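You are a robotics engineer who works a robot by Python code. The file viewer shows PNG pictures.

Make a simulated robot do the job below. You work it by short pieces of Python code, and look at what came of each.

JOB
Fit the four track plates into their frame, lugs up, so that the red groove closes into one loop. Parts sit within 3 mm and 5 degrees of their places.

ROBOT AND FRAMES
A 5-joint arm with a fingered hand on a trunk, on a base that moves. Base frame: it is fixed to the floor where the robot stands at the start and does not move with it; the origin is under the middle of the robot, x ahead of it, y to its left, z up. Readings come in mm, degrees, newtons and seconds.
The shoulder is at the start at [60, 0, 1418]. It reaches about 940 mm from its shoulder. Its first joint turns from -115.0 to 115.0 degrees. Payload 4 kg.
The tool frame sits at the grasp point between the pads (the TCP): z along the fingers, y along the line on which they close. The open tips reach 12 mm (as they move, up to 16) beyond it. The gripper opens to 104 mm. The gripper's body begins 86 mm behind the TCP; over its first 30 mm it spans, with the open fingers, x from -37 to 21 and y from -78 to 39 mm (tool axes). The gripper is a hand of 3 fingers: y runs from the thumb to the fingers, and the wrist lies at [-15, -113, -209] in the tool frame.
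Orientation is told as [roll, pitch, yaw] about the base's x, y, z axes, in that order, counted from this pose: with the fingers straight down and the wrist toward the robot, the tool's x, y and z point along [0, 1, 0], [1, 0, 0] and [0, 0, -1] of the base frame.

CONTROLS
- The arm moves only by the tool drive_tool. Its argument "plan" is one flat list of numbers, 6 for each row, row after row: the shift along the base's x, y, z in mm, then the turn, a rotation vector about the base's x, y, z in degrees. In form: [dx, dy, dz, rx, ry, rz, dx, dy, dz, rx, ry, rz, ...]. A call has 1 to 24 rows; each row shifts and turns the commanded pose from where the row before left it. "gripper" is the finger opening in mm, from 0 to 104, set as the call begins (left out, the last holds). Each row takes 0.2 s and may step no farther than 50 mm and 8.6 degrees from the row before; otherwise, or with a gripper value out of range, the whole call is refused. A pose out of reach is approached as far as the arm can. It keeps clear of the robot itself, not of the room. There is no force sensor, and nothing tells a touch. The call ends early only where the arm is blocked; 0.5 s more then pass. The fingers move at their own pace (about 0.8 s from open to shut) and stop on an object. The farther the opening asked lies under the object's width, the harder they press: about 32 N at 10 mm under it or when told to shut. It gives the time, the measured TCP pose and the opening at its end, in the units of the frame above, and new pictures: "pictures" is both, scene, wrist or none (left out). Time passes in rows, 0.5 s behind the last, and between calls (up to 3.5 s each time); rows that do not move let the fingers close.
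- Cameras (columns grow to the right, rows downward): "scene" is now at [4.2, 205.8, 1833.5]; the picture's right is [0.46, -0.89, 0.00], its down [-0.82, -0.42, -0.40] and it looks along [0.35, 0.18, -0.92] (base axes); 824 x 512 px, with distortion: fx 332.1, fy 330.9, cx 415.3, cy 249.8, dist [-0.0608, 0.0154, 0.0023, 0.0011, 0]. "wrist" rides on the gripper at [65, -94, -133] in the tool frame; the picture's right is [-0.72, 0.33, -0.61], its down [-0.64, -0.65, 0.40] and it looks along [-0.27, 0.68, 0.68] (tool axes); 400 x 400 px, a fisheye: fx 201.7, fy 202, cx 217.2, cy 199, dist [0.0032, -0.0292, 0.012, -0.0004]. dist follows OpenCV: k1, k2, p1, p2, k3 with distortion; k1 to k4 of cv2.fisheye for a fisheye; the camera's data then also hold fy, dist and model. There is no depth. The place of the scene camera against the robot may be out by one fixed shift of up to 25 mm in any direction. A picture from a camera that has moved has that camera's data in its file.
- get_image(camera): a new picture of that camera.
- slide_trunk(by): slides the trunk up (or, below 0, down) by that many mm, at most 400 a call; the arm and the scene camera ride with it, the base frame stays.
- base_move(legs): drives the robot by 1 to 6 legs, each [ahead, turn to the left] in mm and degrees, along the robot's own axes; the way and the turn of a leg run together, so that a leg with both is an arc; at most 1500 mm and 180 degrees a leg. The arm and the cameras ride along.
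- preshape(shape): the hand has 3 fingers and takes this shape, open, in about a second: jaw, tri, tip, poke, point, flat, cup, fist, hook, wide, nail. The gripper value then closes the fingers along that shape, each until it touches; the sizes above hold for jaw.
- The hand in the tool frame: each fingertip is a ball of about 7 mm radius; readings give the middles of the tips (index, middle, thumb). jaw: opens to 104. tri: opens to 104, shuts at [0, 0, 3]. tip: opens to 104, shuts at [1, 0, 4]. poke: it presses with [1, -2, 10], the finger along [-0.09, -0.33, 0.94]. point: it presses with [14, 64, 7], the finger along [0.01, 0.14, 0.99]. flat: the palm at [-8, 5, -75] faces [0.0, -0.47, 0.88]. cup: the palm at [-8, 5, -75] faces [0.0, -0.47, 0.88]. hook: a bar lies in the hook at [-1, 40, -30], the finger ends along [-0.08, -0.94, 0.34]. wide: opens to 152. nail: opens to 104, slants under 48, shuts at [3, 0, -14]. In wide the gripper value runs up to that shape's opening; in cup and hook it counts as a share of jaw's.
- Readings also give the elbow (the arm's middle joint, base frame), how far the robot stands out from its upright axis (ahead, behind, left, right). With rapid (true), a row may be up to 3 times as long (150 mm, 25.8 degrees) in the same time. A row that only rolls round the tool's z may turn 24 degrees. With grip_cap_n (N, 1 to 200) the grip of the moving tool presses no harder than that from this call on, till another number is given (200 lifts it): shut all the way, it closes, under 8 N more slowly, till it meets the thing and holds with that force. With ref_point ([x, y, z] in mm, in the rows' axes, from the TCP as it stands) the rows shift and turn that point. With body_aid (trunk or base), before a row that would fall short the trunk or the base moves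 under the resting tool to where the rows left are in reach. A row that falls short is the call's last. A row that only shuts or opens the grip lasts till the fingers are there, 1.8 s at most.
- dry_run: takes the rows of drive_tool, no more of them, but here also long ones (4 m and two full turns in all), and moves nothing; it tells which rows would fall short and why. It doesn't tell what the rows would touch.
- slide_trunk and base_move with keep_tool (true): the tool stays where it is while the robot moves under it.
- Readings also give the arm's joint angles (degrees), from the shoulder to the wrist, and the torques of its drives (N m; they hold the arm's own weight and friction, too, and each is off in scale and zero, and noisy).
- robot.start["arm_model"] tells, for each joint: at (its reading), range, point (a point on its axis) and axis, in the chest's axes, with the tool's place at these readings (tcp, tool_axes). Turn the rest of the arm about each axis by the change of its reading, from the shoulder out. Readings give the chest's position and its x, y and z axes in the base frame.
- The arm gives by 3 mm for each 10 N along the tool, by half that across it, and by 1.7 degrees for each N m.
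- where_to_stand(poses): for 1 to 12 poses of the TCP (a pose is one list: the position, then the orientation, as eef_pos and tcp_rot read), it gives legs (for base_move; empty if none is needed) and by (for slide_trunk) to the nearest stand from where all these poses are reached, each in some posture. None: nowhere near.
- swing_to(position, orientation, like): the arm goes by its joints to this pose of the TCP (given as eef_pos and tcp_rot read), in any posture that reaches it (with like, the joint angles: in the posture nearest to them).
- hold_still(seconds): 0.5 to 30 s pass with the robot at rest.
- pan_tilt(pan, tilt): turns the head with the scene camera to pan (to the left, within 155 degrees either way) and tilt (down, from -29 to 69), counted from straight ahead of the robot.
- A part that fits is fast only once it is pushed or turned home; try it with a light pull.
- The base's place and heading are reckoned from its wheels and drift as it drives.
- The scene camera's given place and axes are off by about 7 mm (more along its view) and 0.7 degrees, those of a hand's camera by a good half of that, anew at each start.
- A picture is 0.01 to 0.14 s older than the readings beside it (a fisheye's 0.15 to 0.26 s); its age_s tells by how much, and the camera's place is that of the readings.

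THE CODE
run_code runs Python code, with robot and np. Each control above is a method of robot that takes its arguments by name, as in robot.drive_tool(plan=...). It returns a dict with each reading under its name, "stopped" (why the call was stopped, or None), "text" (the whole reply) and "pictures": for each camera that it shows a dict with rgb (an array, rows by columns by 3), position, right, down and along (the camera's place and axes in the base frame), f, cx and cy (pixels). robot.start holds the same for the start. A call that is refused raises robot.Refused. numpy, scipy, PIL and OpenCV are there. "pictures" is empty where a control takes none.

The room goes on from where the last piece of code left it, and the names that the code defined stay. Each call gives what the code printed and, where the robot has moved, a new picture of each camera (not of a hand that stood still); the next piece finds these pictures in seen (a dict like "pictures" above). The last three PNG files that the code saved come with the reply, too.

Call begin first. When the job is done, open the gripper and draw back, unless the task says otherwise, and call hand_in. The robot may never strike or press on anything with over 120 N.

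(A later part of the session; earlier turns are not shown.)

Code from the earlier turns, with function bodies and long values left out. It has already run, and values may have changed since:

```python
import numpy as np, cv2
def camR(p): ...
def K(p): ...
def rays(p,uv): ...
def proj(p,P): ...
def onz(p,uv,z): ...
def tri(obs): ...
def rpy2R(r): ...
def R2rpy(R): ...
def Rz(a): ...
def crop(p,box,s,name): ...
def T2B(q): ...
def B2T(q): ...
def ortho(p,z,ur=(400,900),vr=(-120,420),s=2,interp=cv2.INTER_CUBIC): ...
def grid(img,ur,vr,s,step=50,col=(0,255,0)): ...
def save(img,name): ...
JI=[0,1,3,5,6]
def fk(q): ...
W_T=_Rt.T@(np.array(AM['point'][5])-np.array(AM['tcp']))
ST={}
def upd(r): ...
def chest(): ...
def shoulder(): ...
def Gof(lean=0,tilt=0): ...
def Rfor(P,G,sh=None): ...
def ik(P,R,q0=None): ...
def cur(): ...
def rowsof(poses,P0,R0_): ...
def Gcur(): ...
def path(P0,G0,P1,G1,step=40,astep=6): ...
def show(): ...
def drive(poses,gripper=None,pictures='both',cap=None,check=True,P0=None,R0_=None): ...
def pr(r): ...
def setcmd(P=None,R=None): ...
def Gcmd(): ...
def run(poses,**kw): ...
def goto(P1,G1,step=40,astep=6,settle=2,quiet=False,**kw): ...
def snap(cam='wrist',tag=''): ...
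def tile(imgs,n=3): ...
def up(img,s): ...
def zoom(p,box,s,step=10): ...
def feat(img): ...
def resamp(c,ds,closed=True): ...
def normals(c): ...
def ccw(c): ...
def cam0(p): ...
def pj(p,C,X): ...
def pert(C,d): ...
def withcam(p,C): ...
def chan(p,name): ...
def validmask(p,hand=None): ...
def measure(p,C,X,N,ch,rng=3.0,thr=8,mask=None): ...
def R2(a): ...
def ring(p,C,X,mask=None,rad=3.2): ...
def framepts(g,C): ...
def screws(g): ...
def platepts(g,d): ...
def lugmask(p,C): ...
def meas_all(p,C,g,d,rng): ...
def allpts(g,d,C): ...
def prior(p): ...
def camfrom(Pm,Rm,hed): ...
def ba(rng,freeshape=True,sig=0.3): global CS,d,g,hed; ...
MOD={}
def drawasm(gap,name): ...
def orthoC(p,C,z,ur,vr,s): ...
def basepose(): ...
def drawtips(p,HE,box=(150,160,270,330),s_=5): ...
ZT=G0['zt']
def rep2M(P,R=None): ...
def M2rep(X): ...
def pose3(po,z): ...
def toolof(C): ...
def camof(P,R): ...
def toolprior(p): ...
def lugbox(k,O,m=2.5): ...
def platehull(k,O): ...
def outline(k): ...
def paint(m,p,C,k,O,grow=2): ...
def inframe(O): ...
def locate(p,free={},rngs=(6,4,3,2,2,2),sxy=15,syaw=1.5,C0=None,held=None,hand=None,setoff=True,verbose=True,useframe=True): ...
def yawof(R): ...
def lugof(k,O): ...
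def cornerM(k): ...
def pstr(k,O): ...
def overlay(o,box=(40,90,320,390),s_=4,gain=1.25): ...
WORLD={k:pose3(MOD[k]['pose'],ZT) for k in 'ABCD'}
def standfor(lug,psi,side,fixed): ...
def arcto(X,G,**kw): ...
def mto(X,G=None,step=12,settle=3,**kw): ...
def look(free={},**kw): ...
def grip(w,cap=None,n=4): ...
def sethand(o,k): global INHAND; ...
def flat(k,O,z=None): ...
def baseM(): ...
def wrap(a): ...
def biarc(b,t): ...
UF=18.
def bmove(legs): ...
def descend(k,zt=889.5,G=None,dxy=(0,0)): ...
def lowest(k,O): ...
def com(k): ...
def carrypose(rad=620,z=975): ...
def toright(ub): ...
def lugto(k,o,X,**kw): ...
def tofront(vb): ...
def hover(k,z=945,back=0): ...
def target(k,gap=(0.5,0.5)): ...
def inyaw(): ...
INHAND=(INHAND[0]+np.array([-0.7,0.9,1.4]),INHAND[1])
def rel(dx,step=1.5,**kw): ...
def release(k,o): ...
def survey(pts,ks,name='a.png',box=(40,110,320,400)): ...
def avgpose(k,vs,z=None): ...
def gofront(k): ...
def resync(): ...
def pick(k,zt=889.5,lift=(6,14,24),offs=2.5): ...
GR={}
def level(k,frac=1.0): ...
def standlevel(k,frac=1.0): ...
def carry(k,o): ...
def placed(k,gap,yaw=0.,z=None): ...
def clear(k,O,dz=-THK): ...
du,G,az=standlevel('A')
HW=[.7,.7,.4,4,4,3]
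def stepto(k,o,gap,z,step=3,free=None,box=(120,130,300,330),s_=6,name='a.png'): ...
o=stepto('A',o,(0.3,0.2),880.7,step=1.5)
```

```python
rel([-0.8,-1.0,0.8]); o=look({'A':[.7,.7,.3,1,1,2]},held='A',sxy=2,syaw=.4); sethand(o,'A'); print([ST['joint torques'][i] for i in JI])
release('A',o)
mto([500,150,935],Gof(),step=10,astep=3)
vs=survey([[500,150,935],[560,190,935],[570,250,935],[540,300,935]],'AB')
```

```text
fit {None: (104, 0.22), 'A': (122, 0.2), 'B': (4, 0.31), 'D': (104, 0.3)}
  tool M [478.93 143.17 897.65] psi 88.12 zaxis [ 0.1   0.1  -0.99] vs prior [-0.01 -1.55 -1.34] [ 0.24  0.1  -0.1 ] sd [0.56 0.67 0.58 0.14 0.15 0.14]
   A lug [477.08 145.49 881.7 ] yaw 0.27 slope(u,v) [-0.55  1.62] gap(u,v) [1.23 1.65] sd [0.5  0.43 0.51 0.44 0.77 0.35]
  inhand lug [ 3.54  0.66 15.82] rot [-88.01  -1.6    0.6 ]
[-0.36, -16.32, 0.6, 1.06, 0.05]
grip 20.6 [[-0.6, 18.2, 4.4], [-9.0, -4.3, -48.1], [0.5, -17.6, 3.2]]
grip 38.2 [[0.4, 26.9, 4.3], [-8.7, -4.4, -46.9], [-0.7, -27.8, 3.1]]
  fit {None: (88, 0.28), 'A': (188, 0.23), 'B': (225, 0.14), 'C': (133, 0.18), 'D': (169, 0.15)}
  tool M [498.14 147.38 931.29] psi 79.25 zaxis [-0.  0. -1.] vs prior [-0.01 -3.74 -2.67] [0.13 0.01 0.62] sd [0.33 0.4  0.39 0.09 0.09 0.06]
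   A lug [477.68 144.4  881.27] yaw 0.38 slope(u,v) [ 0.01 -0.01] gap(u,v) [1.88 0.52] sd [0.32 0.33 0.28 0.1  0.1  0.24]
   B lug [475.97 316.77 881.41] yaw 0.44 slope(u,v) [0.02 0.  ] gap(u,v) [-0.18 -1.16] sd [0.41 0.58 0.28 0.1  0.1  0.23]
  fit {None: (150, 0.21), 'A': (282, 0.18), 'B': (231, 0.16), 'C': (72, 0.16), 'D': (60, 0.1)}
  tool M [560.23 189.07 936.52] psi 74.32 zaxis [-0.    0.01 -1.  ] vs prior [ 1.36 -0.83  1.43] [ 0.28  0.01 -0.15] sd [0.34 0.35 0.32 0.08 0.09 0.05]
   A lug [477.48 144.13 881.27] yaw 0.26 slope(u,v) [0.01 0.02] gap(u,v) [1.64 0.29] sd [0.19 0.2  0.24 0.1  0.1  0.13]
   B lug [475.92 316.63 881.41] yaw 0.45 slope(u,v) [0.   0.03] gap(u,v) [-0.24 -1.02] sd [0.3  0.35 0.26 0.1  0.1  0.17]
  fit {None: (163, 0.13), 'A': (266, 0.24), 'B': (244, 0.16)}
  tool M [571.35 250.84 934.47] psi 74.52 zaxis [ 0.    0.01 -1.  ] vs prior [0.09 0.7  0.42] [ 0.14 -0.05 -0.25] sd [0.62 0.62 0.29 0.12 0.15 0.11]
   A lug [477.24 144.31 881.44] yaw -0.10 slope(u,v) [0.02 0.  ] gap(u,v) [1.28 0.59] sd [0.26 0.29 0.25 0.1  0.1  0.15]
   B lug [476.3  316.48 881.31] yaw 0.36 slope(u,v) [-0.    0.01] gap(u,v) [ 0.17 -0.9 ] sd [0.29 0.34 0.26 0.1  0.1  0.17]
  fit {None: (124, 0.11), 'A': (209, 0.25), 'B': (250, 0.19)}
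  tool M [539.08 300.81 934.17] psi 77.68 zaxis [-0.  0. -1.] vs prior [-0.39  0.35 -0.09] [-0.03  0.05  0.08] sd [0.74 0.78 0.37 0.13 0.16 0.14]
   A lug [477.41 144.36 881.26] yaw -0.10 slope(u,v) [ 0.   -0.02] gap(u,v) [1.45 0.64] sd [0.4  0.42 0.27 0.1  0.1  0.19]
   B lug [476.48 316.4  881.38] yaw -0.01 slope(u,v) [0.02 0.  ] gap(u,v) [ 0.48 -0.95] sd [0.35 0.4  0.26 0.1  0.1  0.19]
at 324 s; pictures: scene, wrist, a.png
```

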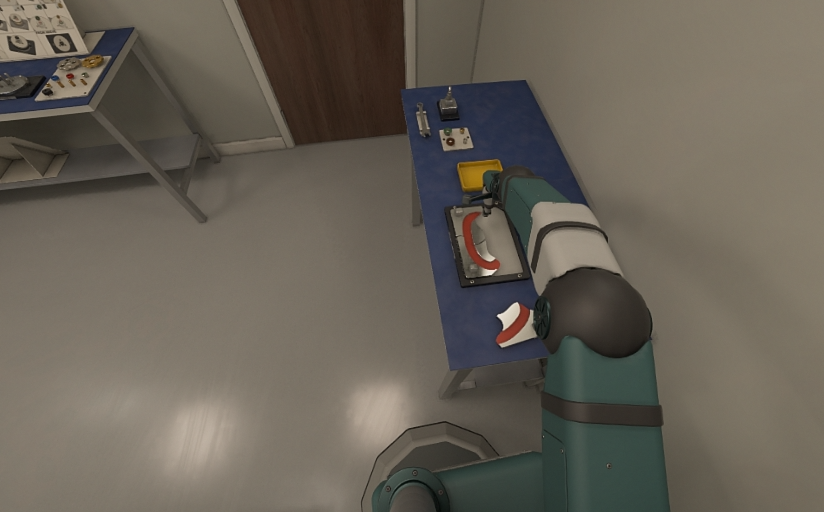

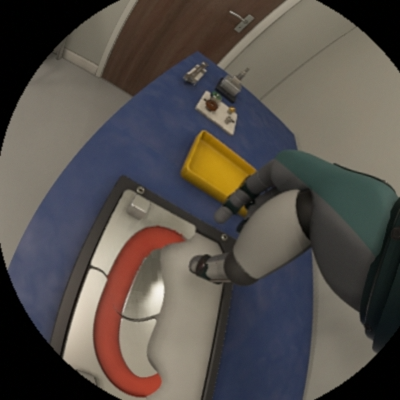

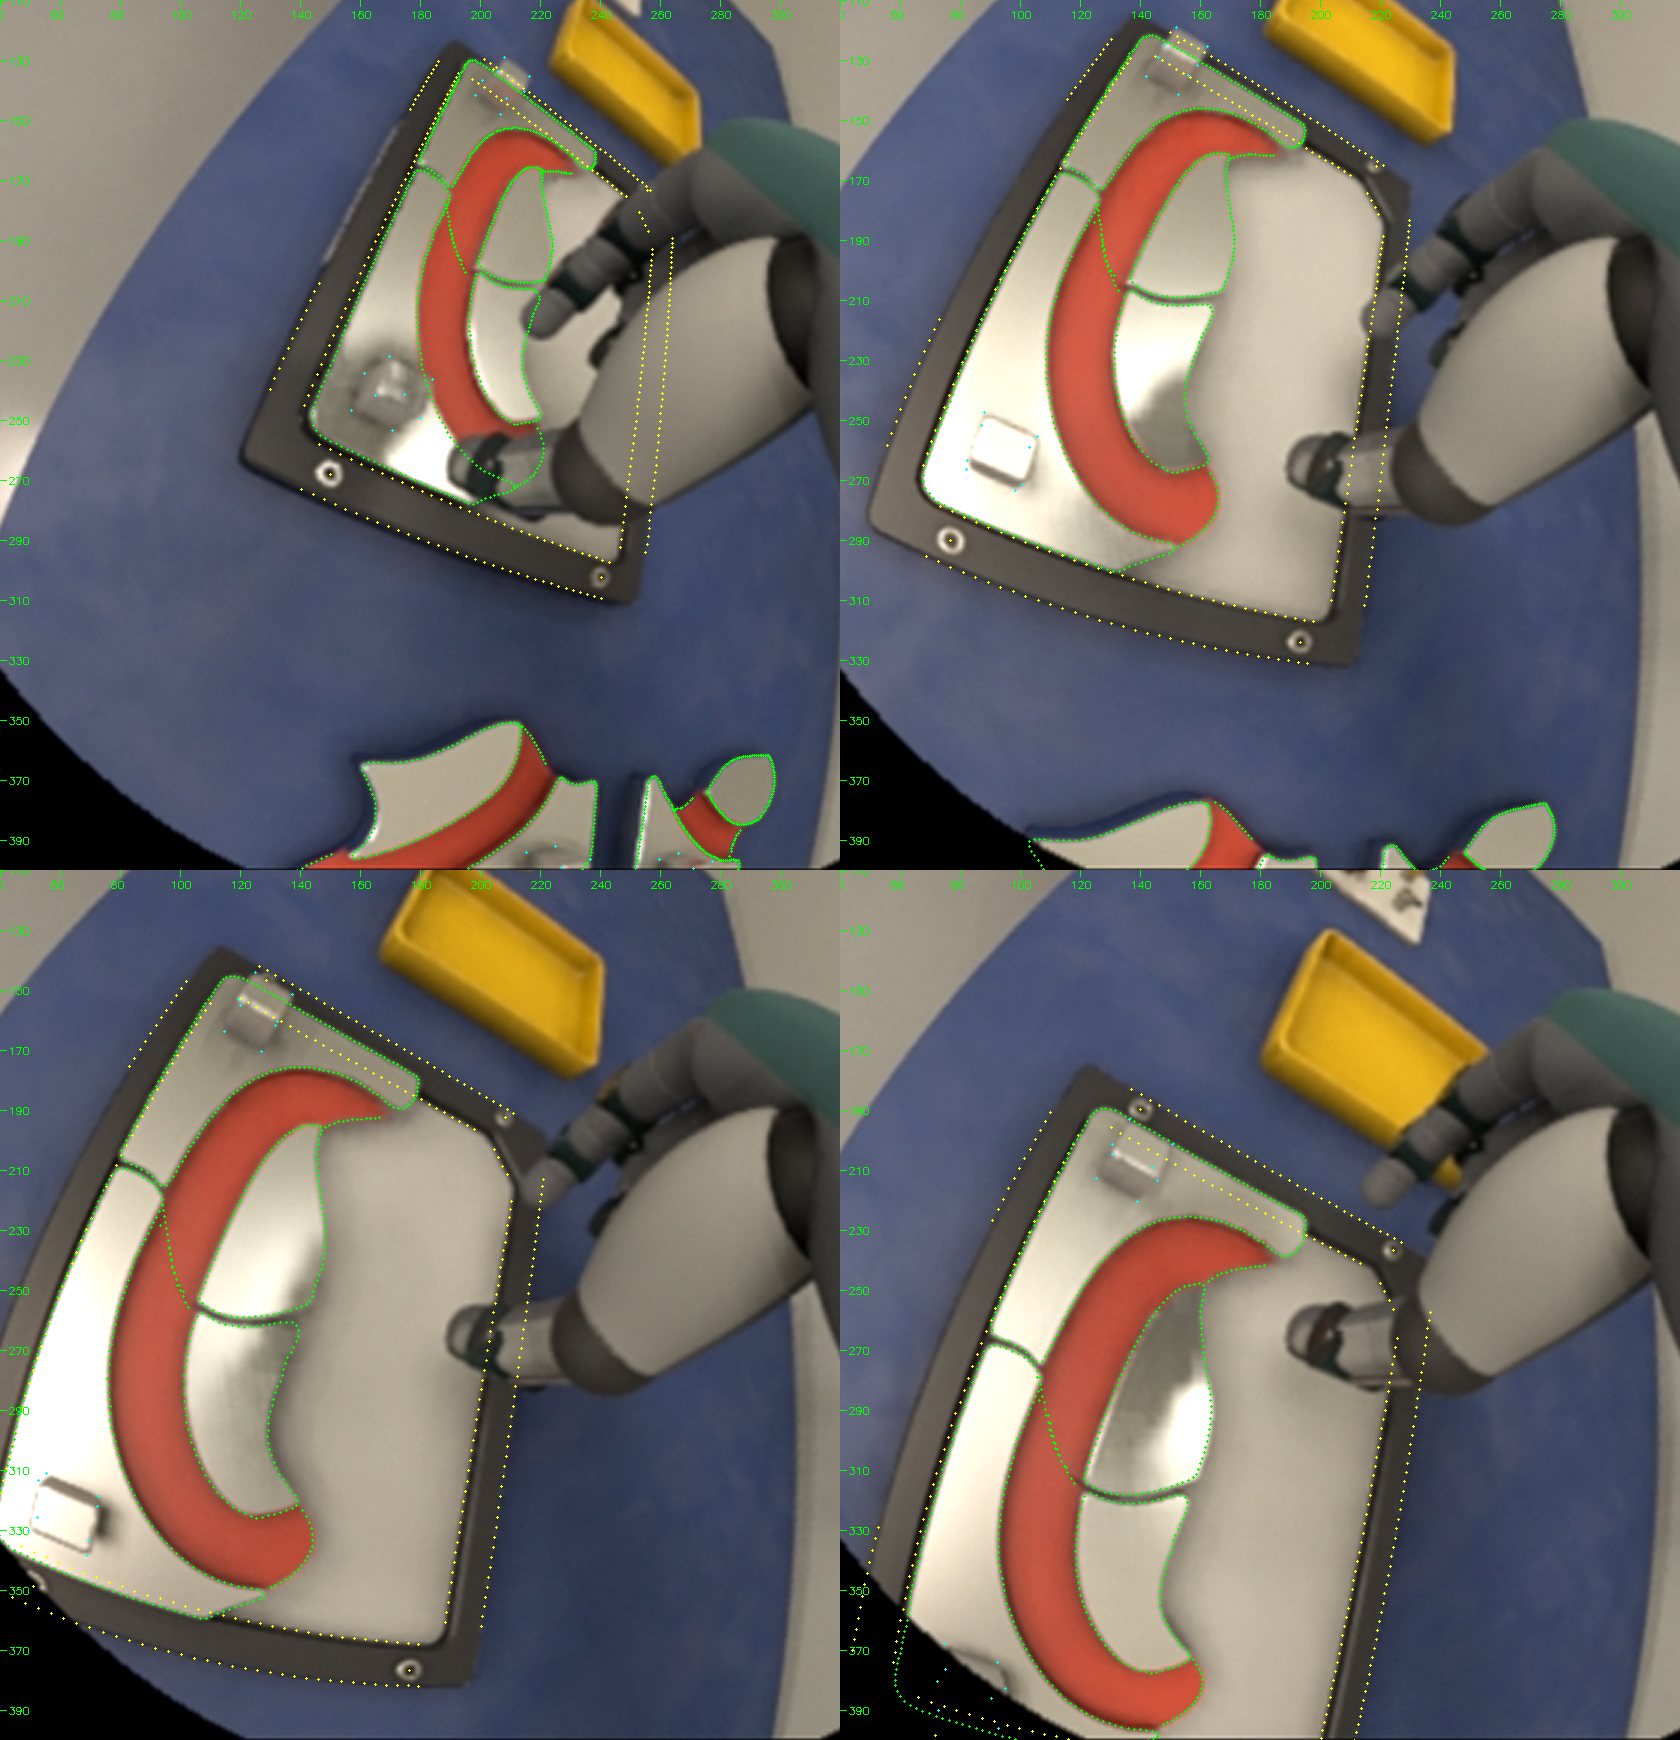

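```python
WORLD['A']=avgpose('A',vs[1:]); WORLD['B']=avgpose('B',vs[1:])
GA=G.copy()
mto([*target('A'),935],GA,step=20,astep=3); o=look(sxy=3,syaw=.5)
o=descend('A',889.5,G=GA,dxy=(0.8,-0.5))
grip(22); grip(0,cap=20,n=6)
o=look({'A':[1,1,.2,.3,.3,1.5]},sxy=2,syaw=0.4); sethand(o,'A'); print([ST['joint torques'][i] for i in JI])
for dx in([-1.5,-1,0],[-1.5,-1,0]):
    rel(dx); o=look({'A':[.7,.7,.3,1,1,2]},held='A',sxy=2,syaw=.4); sethand(o,'A'); print([ST['joint torques'][i] for i in JI])
save(overlay(o,(120,130,300,330),6),'a.png')
```

```text
fit {None: (92, 0.27), 'A': (153, 0.25), 'B': (131, 0.23), 'C': (52, 0.2), 'D': (137, 0.15)}
  tool M [478.23 143.22 936.09] psi 88.30 zaxis [ 0.11  0.09 -0.99] vs prior [ 2.92 -2.67  0.87] [ 0.22 -0.01  0.49] sd [0.36 0.45 0.42 0.09 0.1  0.07]
   z 918.3896873833121 err [-0.21 -0.31  0.55] psi 88.34
   z 906.3896873833121 err [-1.27 -0.41  0.  ] psi 88.32
   z 895.8896873833121 err [-0.2  -0.7  -0.03] psi 88.15
grip 21.7 [[0.3, 18.0, 4.5], [-8.4, -3.8, -47.4], [-0.4, -19.2, 2.8]]
grip 10.5 [[1.2, 11.9, 2.5], [-7.2, -3.0, -58.1], [-0.4, -10.1, 2.1]]
  fit {None: (107, 0.27), 'A': (119, 0.24), 'B': (13, 0.5), 'D': (103, 0.25)}
  tool M [478.35 142.97 895.47] psi 88.17 zaxis [ 0.1   0.09 -0.99] vs prior [ 2.06 -0.05 -0.47] [0.21 0.09 0.22] sd [0.42 0.58 0.49 0.12 0.12 0.12]
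   A lug [477.53 145.48 881.32] yaw -0.24 slope(u,v) [-0.01  0.08] gap(u,v) [1.51 1.81] sd [0.36 0.41 0.2  0.27 0.29 0.31]
  inhand lug [ 2.33  1.11 14.16] rot [-88.57  -0.08   0.01]
[-0.36, -21.26, -4.43, -1.01, 0.12]
  fit {None: (105, 0.2), 'A': (121, 0.19), 'B': (3, 0.08), 'D': (104, 0.24)}
  tool M [477.74 142.55 895.34] psi 88.15 zaxis [ 0.1   0.09 -0.99] vs prior [1.28 0.32 0.46] [0.2  0.06 0.1 ] sd [0.55 0.65 0.54 0.13 0.14 0.13]
   A lug [477.02 145.37 881.22] yaw 0.27 slope(u,v) [-0.2   0.81] gap(u,v) [1.17 1.53] sd [0.52 0.44 0.51 0.43 0.79 0.34]
  inhand lug [ 2.26  1.44 14.16] rot [-88.04  -0.8    0.23]
[-0.4, -19.86, -3.32, -0.64, 0.11]
  fit {None: (108, 0.2), 'A': (120, 0.19), 'D': (102, 0.25)}
  tool M [476.28 142.81 895.51] psi 88.41 zaxis [ 0.1   0.09 -0.99] vs prior [1.24 0.02 0.84] [0.16 0.   0.24] sd [0.57 0.66 0.56 0.13 0.14 0.14]
   A lug [475.68 145.71 881.42] yaw 0.48 slope(u,v) [-0.39  1.37] gap(u,v) [-0.09  1.8 ] sd [0.51 0.45 0.51 0.48 0.78 0.37]
  inhand lug [ 2.14  1.53 14.16] rot [-88.09  -1.36   0.43]
[-1.24, -20.16, -2.79, -0.5, 0.17]
at 339 s; pictures: scene, wrist, a.png
```

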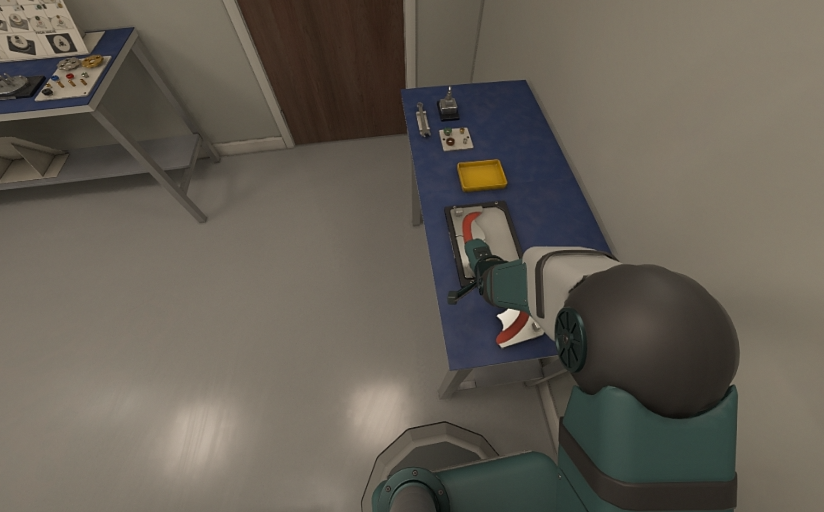

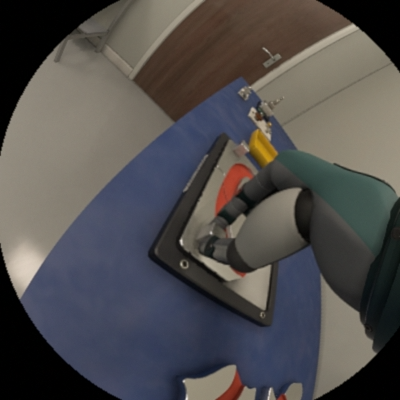

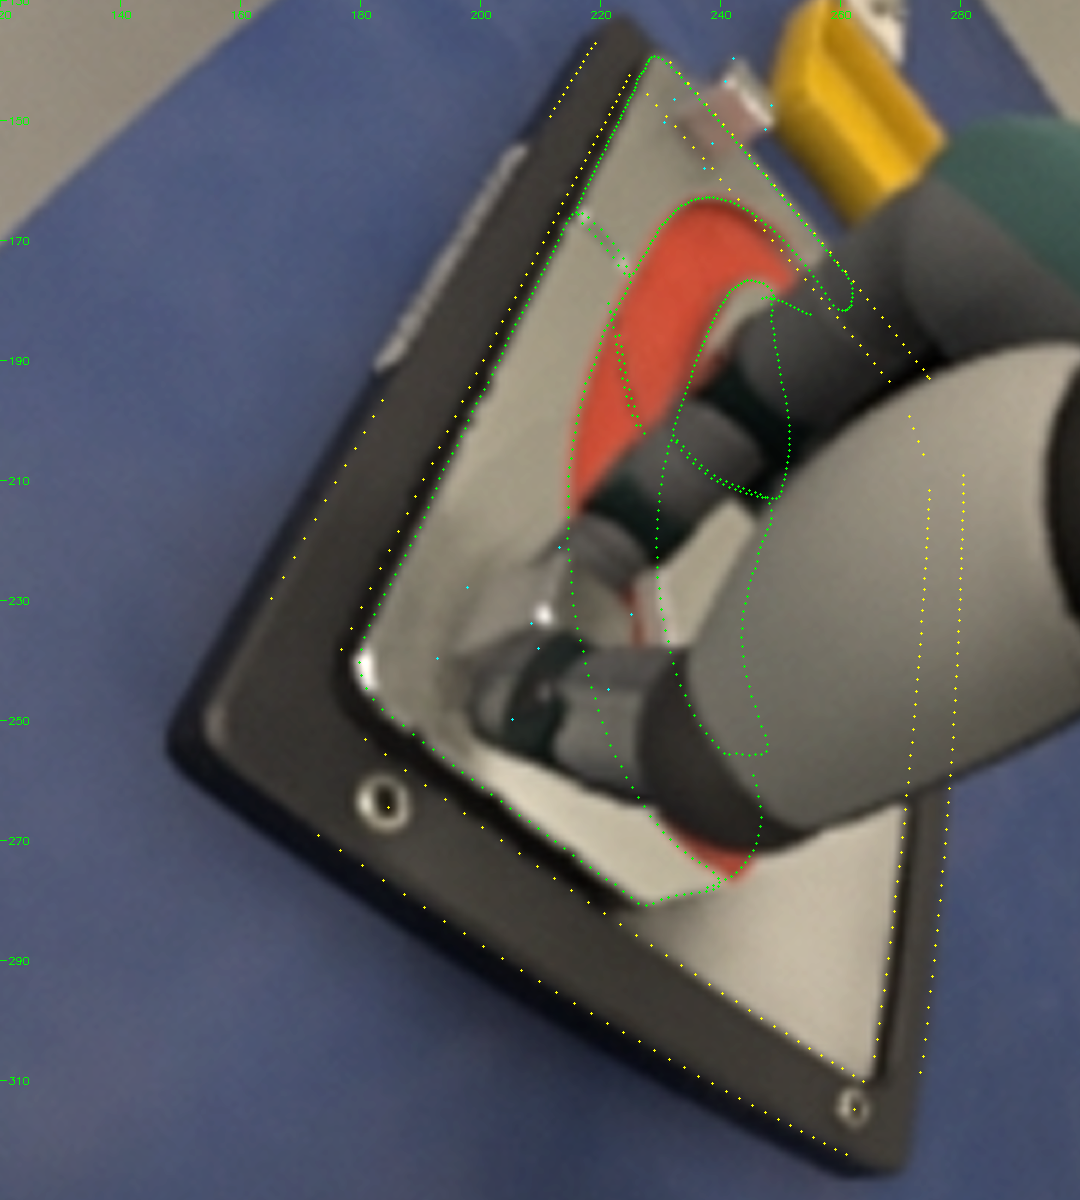

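```python
rel([-0.7,0.7,0]); o=look({'A':[.7,.7,.3,1,1,2]},held='A',sxy=2,syaw=.4); sethand(o,'A'); print([ST['joint torques'][i] for i in JI])
release('A',o)
mto([560,190,935],Gof(),step=15,astep=3)
vs=survey([[560,190,935],[570,250,935],[610,200,935],[590,150,935]],'AB')
```

```text
fit {None: (107, 0.22), 'A': (120, 0.18), 'B': (1, 0.11), 'D': (101, 0.25)}
  tool M [476.06 142.93 895.71] psi 88.40 zaxis [ 0.1   0.09 -0.99] vs prior [ 1.16 -1.15  0.84] [0.13 0.01 0.05] sd [0.55 0.69 0.56 0.13 0.14 0.14]
   A lug [475.5  145.71 881.62] yaw 0.60 slope(u,v) [-0.43  1.53] gap(u,v) [-0.23  1.76] sd [0.51 0.46 0.51 0.45 0.79 0.36]
  inhand lug [ 2.09  1.41 14.15] rot [-87.96  -1.52   0.47]
[-2.14, -19.91, -3.4, -0.43, 0.23]
grip 18.9 [[0.6, 16.6, 3.9], [-8.7, -2.8, -50.1], [0.0, -18.2, 3.6]]
grip 37.4 [[-0.7, 26.8, 3.6], [-8.7, -3.4, -46.4], [0.0, -27.9, 2.5]]
  fit {None: (145, 0.18), 'A': (288, 0.22), 'B': (232, 0.16), 'C': (69, 0.16), 'D': (54, 0.14)}
  tool M [558.85 189.5  936.19] psi 74.51 zaxis [-0.    0.01 -1.  ] vs prior [ 0.24 -1.48  1.03] [ 0.29 -0.03  0.59] sd [0.35 0.35 0.33 0.08 0.1  0.06]
   A lug [476.21 144.4  881.21] yaw 0.34 slope(u,v) [-0.    0.01] gap(u,v) [0.39 0.53] sd [0.19 0.21 0.25 0.1  0.1  0.13]
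   B lug [476.23 316.89 881.41] yaw 0.39 slope(u,v) [0.   0.01] gap(u,v) [ 0.08 -1.3 ] sd [0.3  0.36 0.26 0.1  0.1  0.18]
  fit {None: (164, 0.12), 'A': (269, 0.29), 'B': (260, 0.18)}
  tool M [569.58 250.69 935.37] psi 74.48 zaxis [-0.    0.01 -1.  ] vs prior [-0.26  1.11 -0.3 ] [ 0.11  0.   -0.23] sd [0.62 0.61 0.3  0.12 0.15 0.11]
   A lug [475.9  144.47 881.38] yaw -0.01 slope(u,v) [0.01 0.  ] gap(u,v) [-0.03  0.72] sd [0.27 0.29 0.25 0.1  0.1  0.16]
   B lug [476.36 316.58 881.33] yaw 0.34 slope(u,v) [-0.    0.01] gap(u,v) [ 0.23 -1.  ] sd [0.29 0.34 0.26 0.1  0.1  0.18]
  fit {None: (210, 0.12), 'A': (295, 0.26), 'B': (253, 0.16), 'C': (44, 0.18), 'D': (20, 0.22)}
  tool M [610.   200.6  935.53] psi 70.54 zaxis [-0.  0. -1.] vs prior [ 1.78 -0.05  0.39] [0.12 0.08 0.58] sd [0.39 0.37 0.27 0.08 0.1  0.05]
   A lug [475.91 144.37 881.31] yaw 0.29 slope(u,v) [0.02 0.01] gap(u,v) [0.08 0.52] sd [0.17 0.2  0.25 0.1  0.1  0.13]
   B lug [475.91 316.69 881.41] yaw 0.51 slope(u,v) [-0.01  0.01] gap(u,v) [-0.27 -1.06] sd [0.25 0.34 0.26 0.1  0.1  0.17]
  fit {None: (187, 0.22), 'A': (295, 0.17), 'B': (243, 0.18), 'C': (197, 0.13), 'D': (147, 0.2)}
  tool M [590.02 148.63 933.34] psi 70.64 zaxis [-0.    0.01 -1.  ] vs prior [ 1.36 -1.14 -1.56] [0.27 0.07 0.  ] sd [0.26 0.28 0.24 0.06 0.07 0.03]
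   A lug [475.85 144.97 881.09] yaw 0.34 slope(u,v) [ 0.02 -0.02] gap(u,v) [0.04 1.1 ] sd [0.17 0.2  0.24 0.09 0.1  0.14]
   B lug [475.77 317.33 881.46] yaw 0.62 slope(u,v) [0.01 0.02] gap(u,v) [-0.45 -1.66] sd [0.27 0.45 0.27 0.1  0.1  0.19]
at 354 s; pictures: scene, wrist, a.png
```

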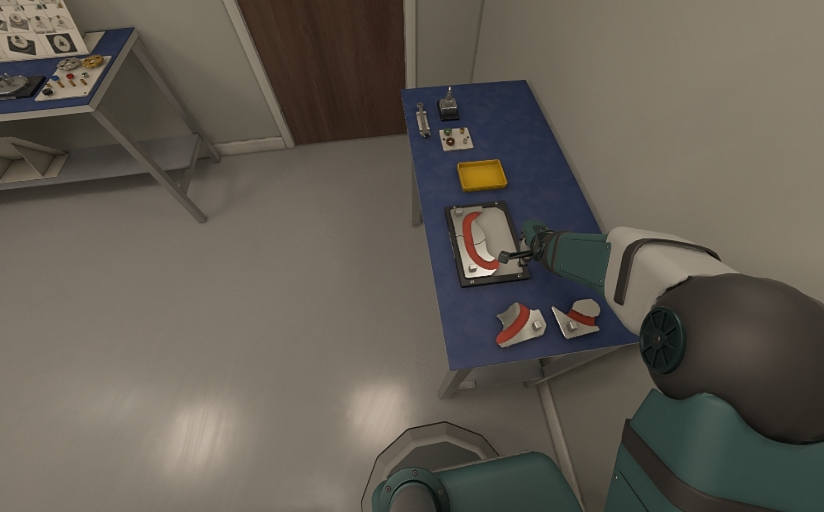

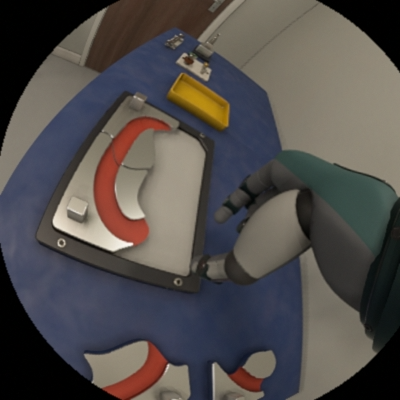

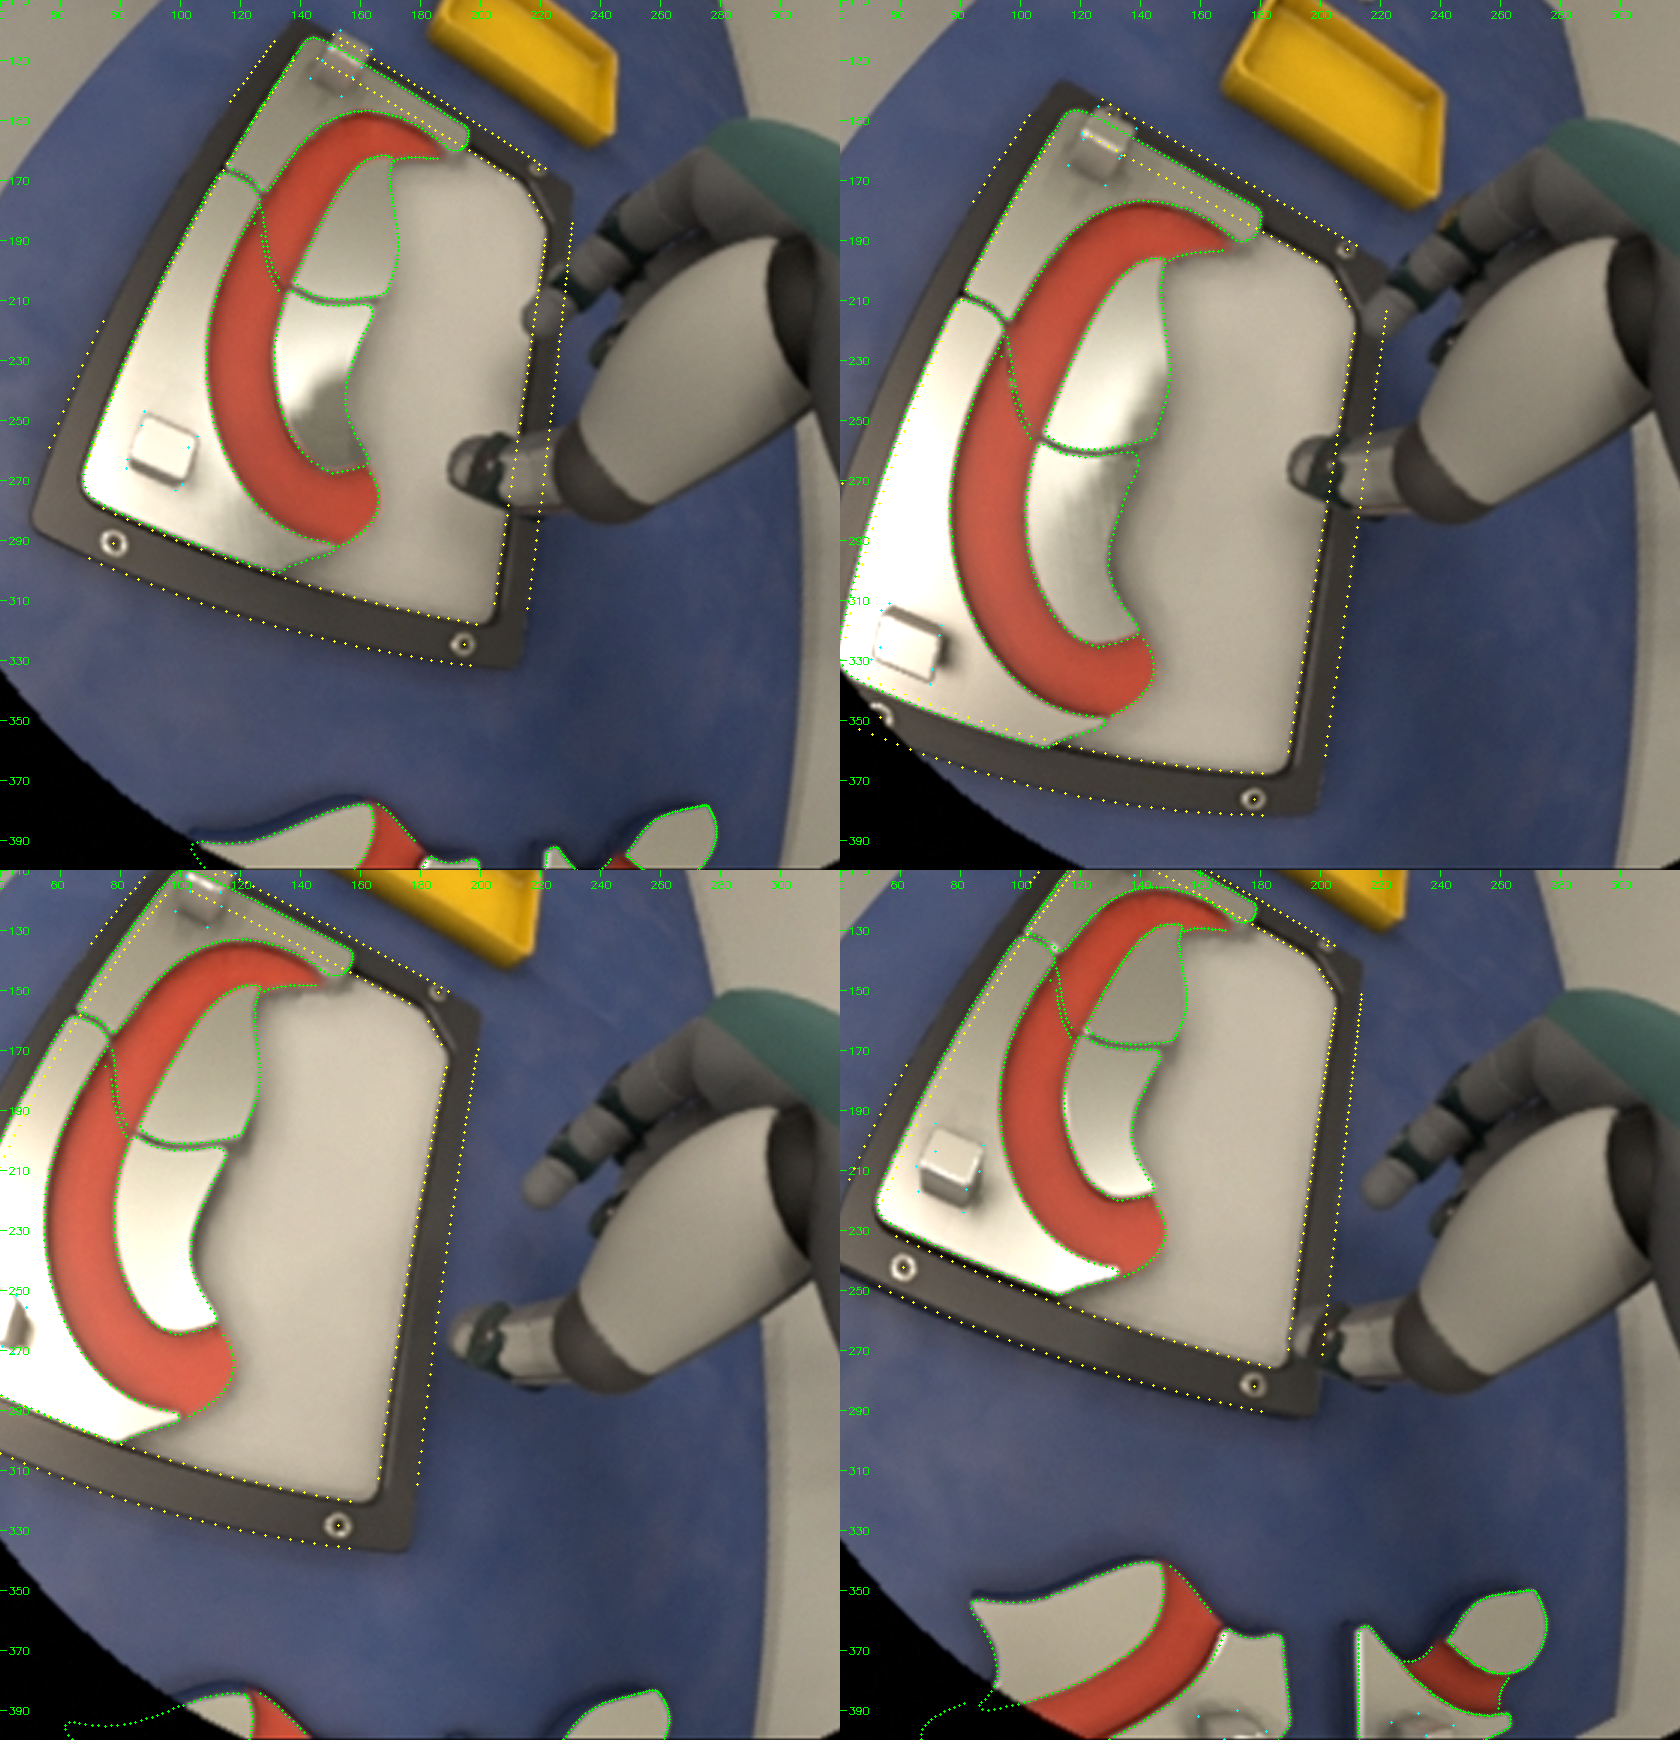

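```python
WORLD['A']=avgpose('A',vs[:3]); WORLD['B']=avgpose('B',vs[:3]); print(clear('A',WORLD['A']))
W0=dict(WORLD)
def cmap(k,gus,gvs):
    print(k,'cols gv',gvs)
    for gu in gus: print('  gu',gu,[tuple(v for kk,v in clear(k,placed(k,(gu,gv))).items() if kk[0]!='w') for gv in gvs])
cmap('C',(-2,-1,0,1),(-1,0,1,2,3)); cmap('D',(-2,-1,0,1),(-2,-1,0,1,2))
WORLD['C']=placed('C',(0,0.5)); print('D last'); cmap('D',(-2,-1,0,0.5,1),(-3,-2,-1,0,1)); WORLD=dict(W0)
WORLD['D']=placed('D',(0,-1)); print('C last'); cmap('C',(-2,-1,0,0.5,1),(-2,-1,0,1,2)); WORLD=dict(W0)
```

```text
{'B': 1.46, 'wu': -0.35, 'wv': 0.46}
C cols gv (-1, 0, 1, 2, 3)
  gu -2 [(1.38,), (1.78, 4.83), (1.02, 4.19), (0.17, 3.7), (-0.71,)]
  gu -1 [(0.51, 4.98), (1.18, 4.23), (0.41, 3.42), (-0.36,), (-1.21, 2.42)]
  gu 0 [(-0.23, 4.21), (0.43, 3.57), (-0.12, 2.82), (-0.97, 2.02), (-1.75,)]
  gu 1 [(-0.97, 3.45), (-0.53, 2.8), (-0.66, 2.16), (-1.5, 1.42), (-2.35,)]
D cols gv (-2, -1, 0, 1, 2)
  gu -2 [(0.99,), (1.87,), (2.05,), (1.6,), (1.19,)]
  gu -1 [(0.49,), (1.3,), (1.13,), (0.71,), (0.27,)]
  gu 0 [(-0.11,), (0.63,), (0.2,), (-0.19,), (-0.63,)]
  gu 1 [(-0.63,), (-0.27,), (-0.71,), (-1.1,), (-1.52,)]
D last
D cols gv (-3, -2, -1, 0, 1)
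  gu -2 [(0.16, 2.59), (0.99, 1.68), (1.87, 0.76), (2.05, -0.18), (1.6, -1.04)]
  gu -1 [(-0.35, 2.9), (0.49, 2.03), (1.3, 1.17), (1.13, 0.17), (0.71, -0.83)]
  gu 0 [(-0.89, 2.25), (-0.11, 1.54), (0.63, 0.9), (0.2, 0.1), (-0.19, -0.85)]
  gu 0.5 [(-1.2, 1.84), (-0.39, 1.2), (0.18, 0.47), (-0.27, -0.19), (-0.64, -0.97)]
  gu 1 [(-1.5, 1.37), (-0.63, 0.86), (-0.27, 0.13), (-0.71, -0.51), (-1.1, -1.28)]
C last
C cols gv (-2, -1, 0, 1, 2)
  gu -2 [(0.63, 0.91), (1.38, 0.36), (1.78, 4.83, -0.21), (1.02, 4.19, -0.9), (0.17, 3.7, -1.71)]
  gu -1 [(-0.04, 1.76), (0.51, 4.98, 1.16), (1.18, 4.23, 0.49), (0.41, 3.42, -0.3), (-0.36, -0.85)]
  gu 0 [(-0.78, 4.85, 2.56), (-0.23, 4.21, 1.89), (0.43, 3.57, 1.11), (-0.12, 2.82, 0.52), (-0.97, 2.02, -0.47)]
  gu 0.5 [(-1.27, 4.47, 2.96), (-0.6, 3.83, 2.19), (-0.09, 3.19, 1.56), (-0.39, 2.51, 0.61), (-1.24, 1.73, -0.34)]
  gu 1 [(-1.64, 4.12, 3.29), (-0.97, 3.45, 2.48), (-0.53, 2.8, 1.53), (-0.66, 2.16, 0.67), (-1.5, 1.42, -0.33)]
at 354 s; pictures: none, as the robot has not moved
```

```python
def standG(k,G):
    psi=wrap(yawof(WORLD[k][1])+90); psiG=np.degrees(np.arctan2(G[1,1],G[0,1])); az=psi-psiG
    W=lugof(k,WORLD[k])+Rz(az)@G@W_T
    return lambda u: W[1]-(W[0]-u)*np.tan(np.radians(az))+60, az
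def gofront(k,G):
    arcto(carrypose(600),Gof(),step=30,pictures='none')
    f,az=standG(k,G); legs=tofront(f(UF)); print(f(UF),az,legs)
    if abs(legs[0][0])>5: bmove(legs[:1])
    bmove(legs[1:2]); b=baseM()
    if abs(b[1]-f(b[0]))>120: bmove(biarc(b,[UF-5,f(UF-5),-90]))
    elif abs(b[1]-f(b[0]))>6: bmove([[float((f(b[0])-b[1])/np.sin(np.radians(b[2]))),0]])
def hover(k,G,z=945,back=0):
    lb=lugof(k,WORLD[k])
    arcto(M2rep([lb[0]-back,lb[1],z+lb[2]-ZT]),G,gripper=40,pictures='none',step=25)
    o=look(sxy=20,syaw=2,rngs=(16,14,12,10,8,6,4,3,2,2)); print('base',baseM(),'want psi',wrap(yawof(o['O'][k][1])+90))
    return o
GP=Gof(-9); print(GP)
gofront('C',GP)
o=hover('C',GP); save(overlay(o,(0,0,400,400),3),'a.png')
```

```text
[[-0.2   0.98  0.03]
 [ 0.97  0.2  -0.15]
 [-0.16  0.   -0.99]]
t 356.7 T [371.17 178.03 970.7 ] yaz 92.50 rpy [0.3, -0.5, 115.5] grip 37.4 q [-90.2, 41.3, 103.8, -2.6, 0.5] stopped None
100.58354531913432 -6.461438427069236 [[25.678928789688506, 0.0], [-533.2320679985788, -92.02393673901052], [-210.0902252003042, 0.0]]
base M [ 368.47 -444.4     2.22] stopped None cmd-vs-read [ 3.22 -0.27  5.  ] stands [286.0, 286.0, 652.0, 326.0]
base M [  15.59 -119.75  -87.88] stopped None cmd-vs-read [-0.39 -2.09  5.8 ] stands [286.0, 286.0, 652.0, 326.0]
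base M [ 14.   102.26 -90.08] stopped None cmd-vs-read [ 2.26 -0.4   5.  ] stands [286.0, 286.0, 652.0, 326.0]
t 367.0 T [684.85  -3.57 941.4 ] yaz 5.40 rpy [-8.7, -0.3, 28.4] grip 37.4 q [-83.7, 51.8, 88.7, 1.3, -14.1] stopped None
  fit {None: (45, 0.15), 'C': (237, 0.13), 'D': (234, 0.15)}
  tool M [670.39 -20.43 942.03] psi 4.75 zaxis [ 0.02 -0.15 -0.99] vs prior [-1.19  7.23 -1.39] [ 0.05 -0.16 -0.36] sd [0.27 0.47 0.22 0.13 0.08 0.03]
base [ 13.45 115.83 -90.62] want psi 5.273323938467115
at 368 s; pictures: scene, wrist, a.png
```

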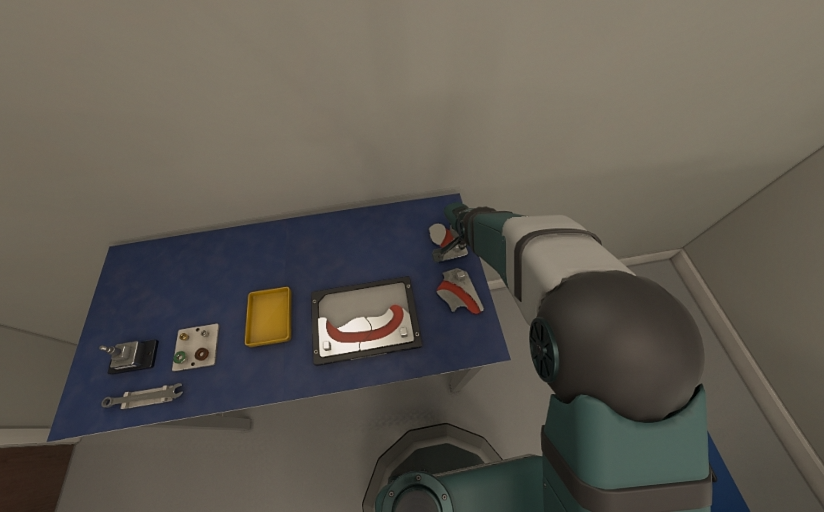

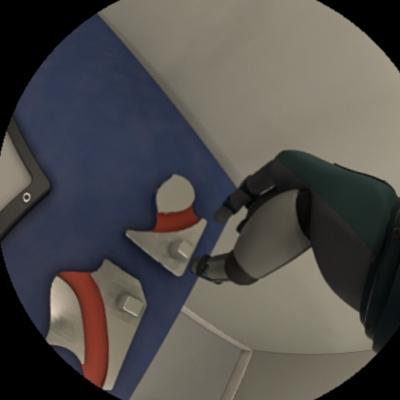

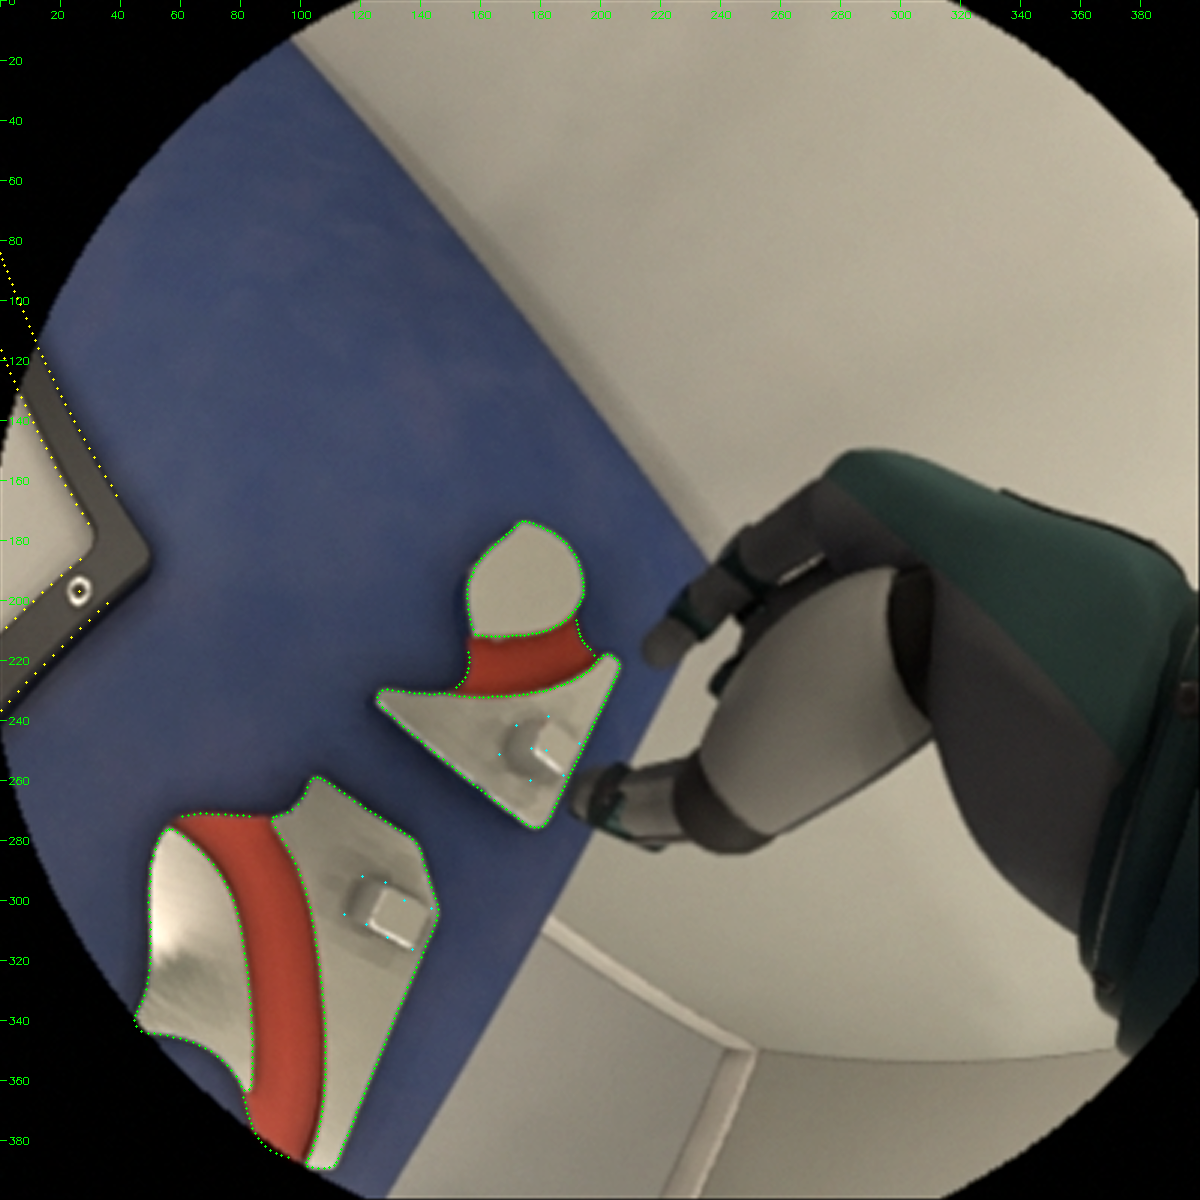

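```python
def pick(k,G,zt=889.5,lift=(6,14,24),offs=2.5):
    dxy=WORLD[k][1][:2,0]*offs*np.sign((com(k)[0]-MOD[k]['lug'])[0])
    o=descend(k,zt,G=G,dxy=dxy)
    grip(22); grip(0,cap=200,n=6)
    o=look({k:[3,3,.2,.2,.2,4]},sxy=1.5,syaw=0.4); sethand(o,k); i1=overlay(o,(120,170,260,310),6); GR[k]=(INHAND,o)
    x0=o['tool'][0].copy()
    for dz in lift:
        mto(x0+[0,0,dz],step=3)
        o=look({k:[.7,.7,.4,6,6,3]},held=k,sxy=1.5,syaw=0.4,rngs=(6,4,3,2,2),verbose=False); print('  ',dz,ST['grip_width'],pstr(k,o['O'][k])); sethand(o,k)
    save(tile([i1,overlay(o,(70,120,280,330),4)],2),'a.png')
    return o
resync(); o=look(sxy=3,syaw=.5)
o=pick('C',GP,offs=2.7)
```

```text
t 368.2 T [684.94  -3.61 941.5 ] yaz 6.00 rpy [-9.2, -0.2, 29.0] grip 37.4 q [-83.7, 51.8, 88.6, 1.4, -14.8] stopped None
   err [-0.91  1.25 -1.34] [-0.18 -0.22  0.25]
  fit {None: (45, 0.14), 'C': (237, 0.11), 'D': (229, 0.14)}
  tool M [670.62 -20.64 941.76] psi 5.34 zaxis [ 0.02 -0.16 -0.99] vs prior [-0.29 -1.56  0.04] [-0.06 -0.16  0.47] sd [0.27 0.46 0.22 0.13 0.08 0.03]
   z 912.0 err [ 0.22 -0.83 -1.33] psi 4.96
   z 900.0 err [-0.06  0.37  0.24] psi 4.97
   z 889.5 err [ 0.43 -1.57 -0.41] psi 4.94
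   fix err [ 1.23  0.   -0.75]
   fix err [-0.03  0.36 -0.29]
grip 21.1 [[0.1, 18.8, 4.1], [-9.0, -3.5, -47.2], [0.3, -20.7, 2.6]]
grip 4.3 [[1.2, 10.0, 3.3], [-8.0, -2.5, -58.8], [-1.5, -10.9, 2.8]]
  fit {None: (22, 0.15), 'C': (183, 0.16), 'D': (185, 0.22)}
  tool M [672.1  -25.33 889.28] psi 5.01 zaxis [ 0.02 -0.16 -0.99] vs prior [-0.66 -0.91  0.95] [ 0.01 -0.12 -0.1 ] sd [0.27 0.32 0.18 0.12 0.11 0.07]
   C lug [673.28 -28.76 874.87] yaw -75.87 slope(u,v) [-0.05 -0.1 ] gap(u,v) [ -50.79 -179.08] sd [0.21 0.21 0.19 0.18 0.17 0.16]
  inhand lug [-1.21  0.83 14.79] rot [-81.04   0.06  -0.1 ]
   6 4.1 lug [673.45 -28.47 881.09] yaw -76.79 slope(u,v) [3.44 4.68] gap(u,v) [ -50.56 -178.35]
  inhand lug [-0.24  1.79 14.55] rot [-81.92  -3.83   4.38]
   14 4.0 lug [672.23 -30.37 890.08] yaw -67.72 slope(u,v) [-8.58 -4.72] gap(u,v) [ -54.02 -182.54]
  inhand lug [-3.07 -0.05 14.7 ] rot [-72.65   9.    -4.01]
   24 4.4 lug [671.23 -31.22 899.21] yaw -70.55 slope(u,v) [-11.58  -7.51] gap(u,v) [ -51.81 -182.41]
  inhand lug [-3.67 -0.72 14.66] rot [-75.4   12.28  -6.63]
at 388 s; pictures: scene, wrist, a.png
```

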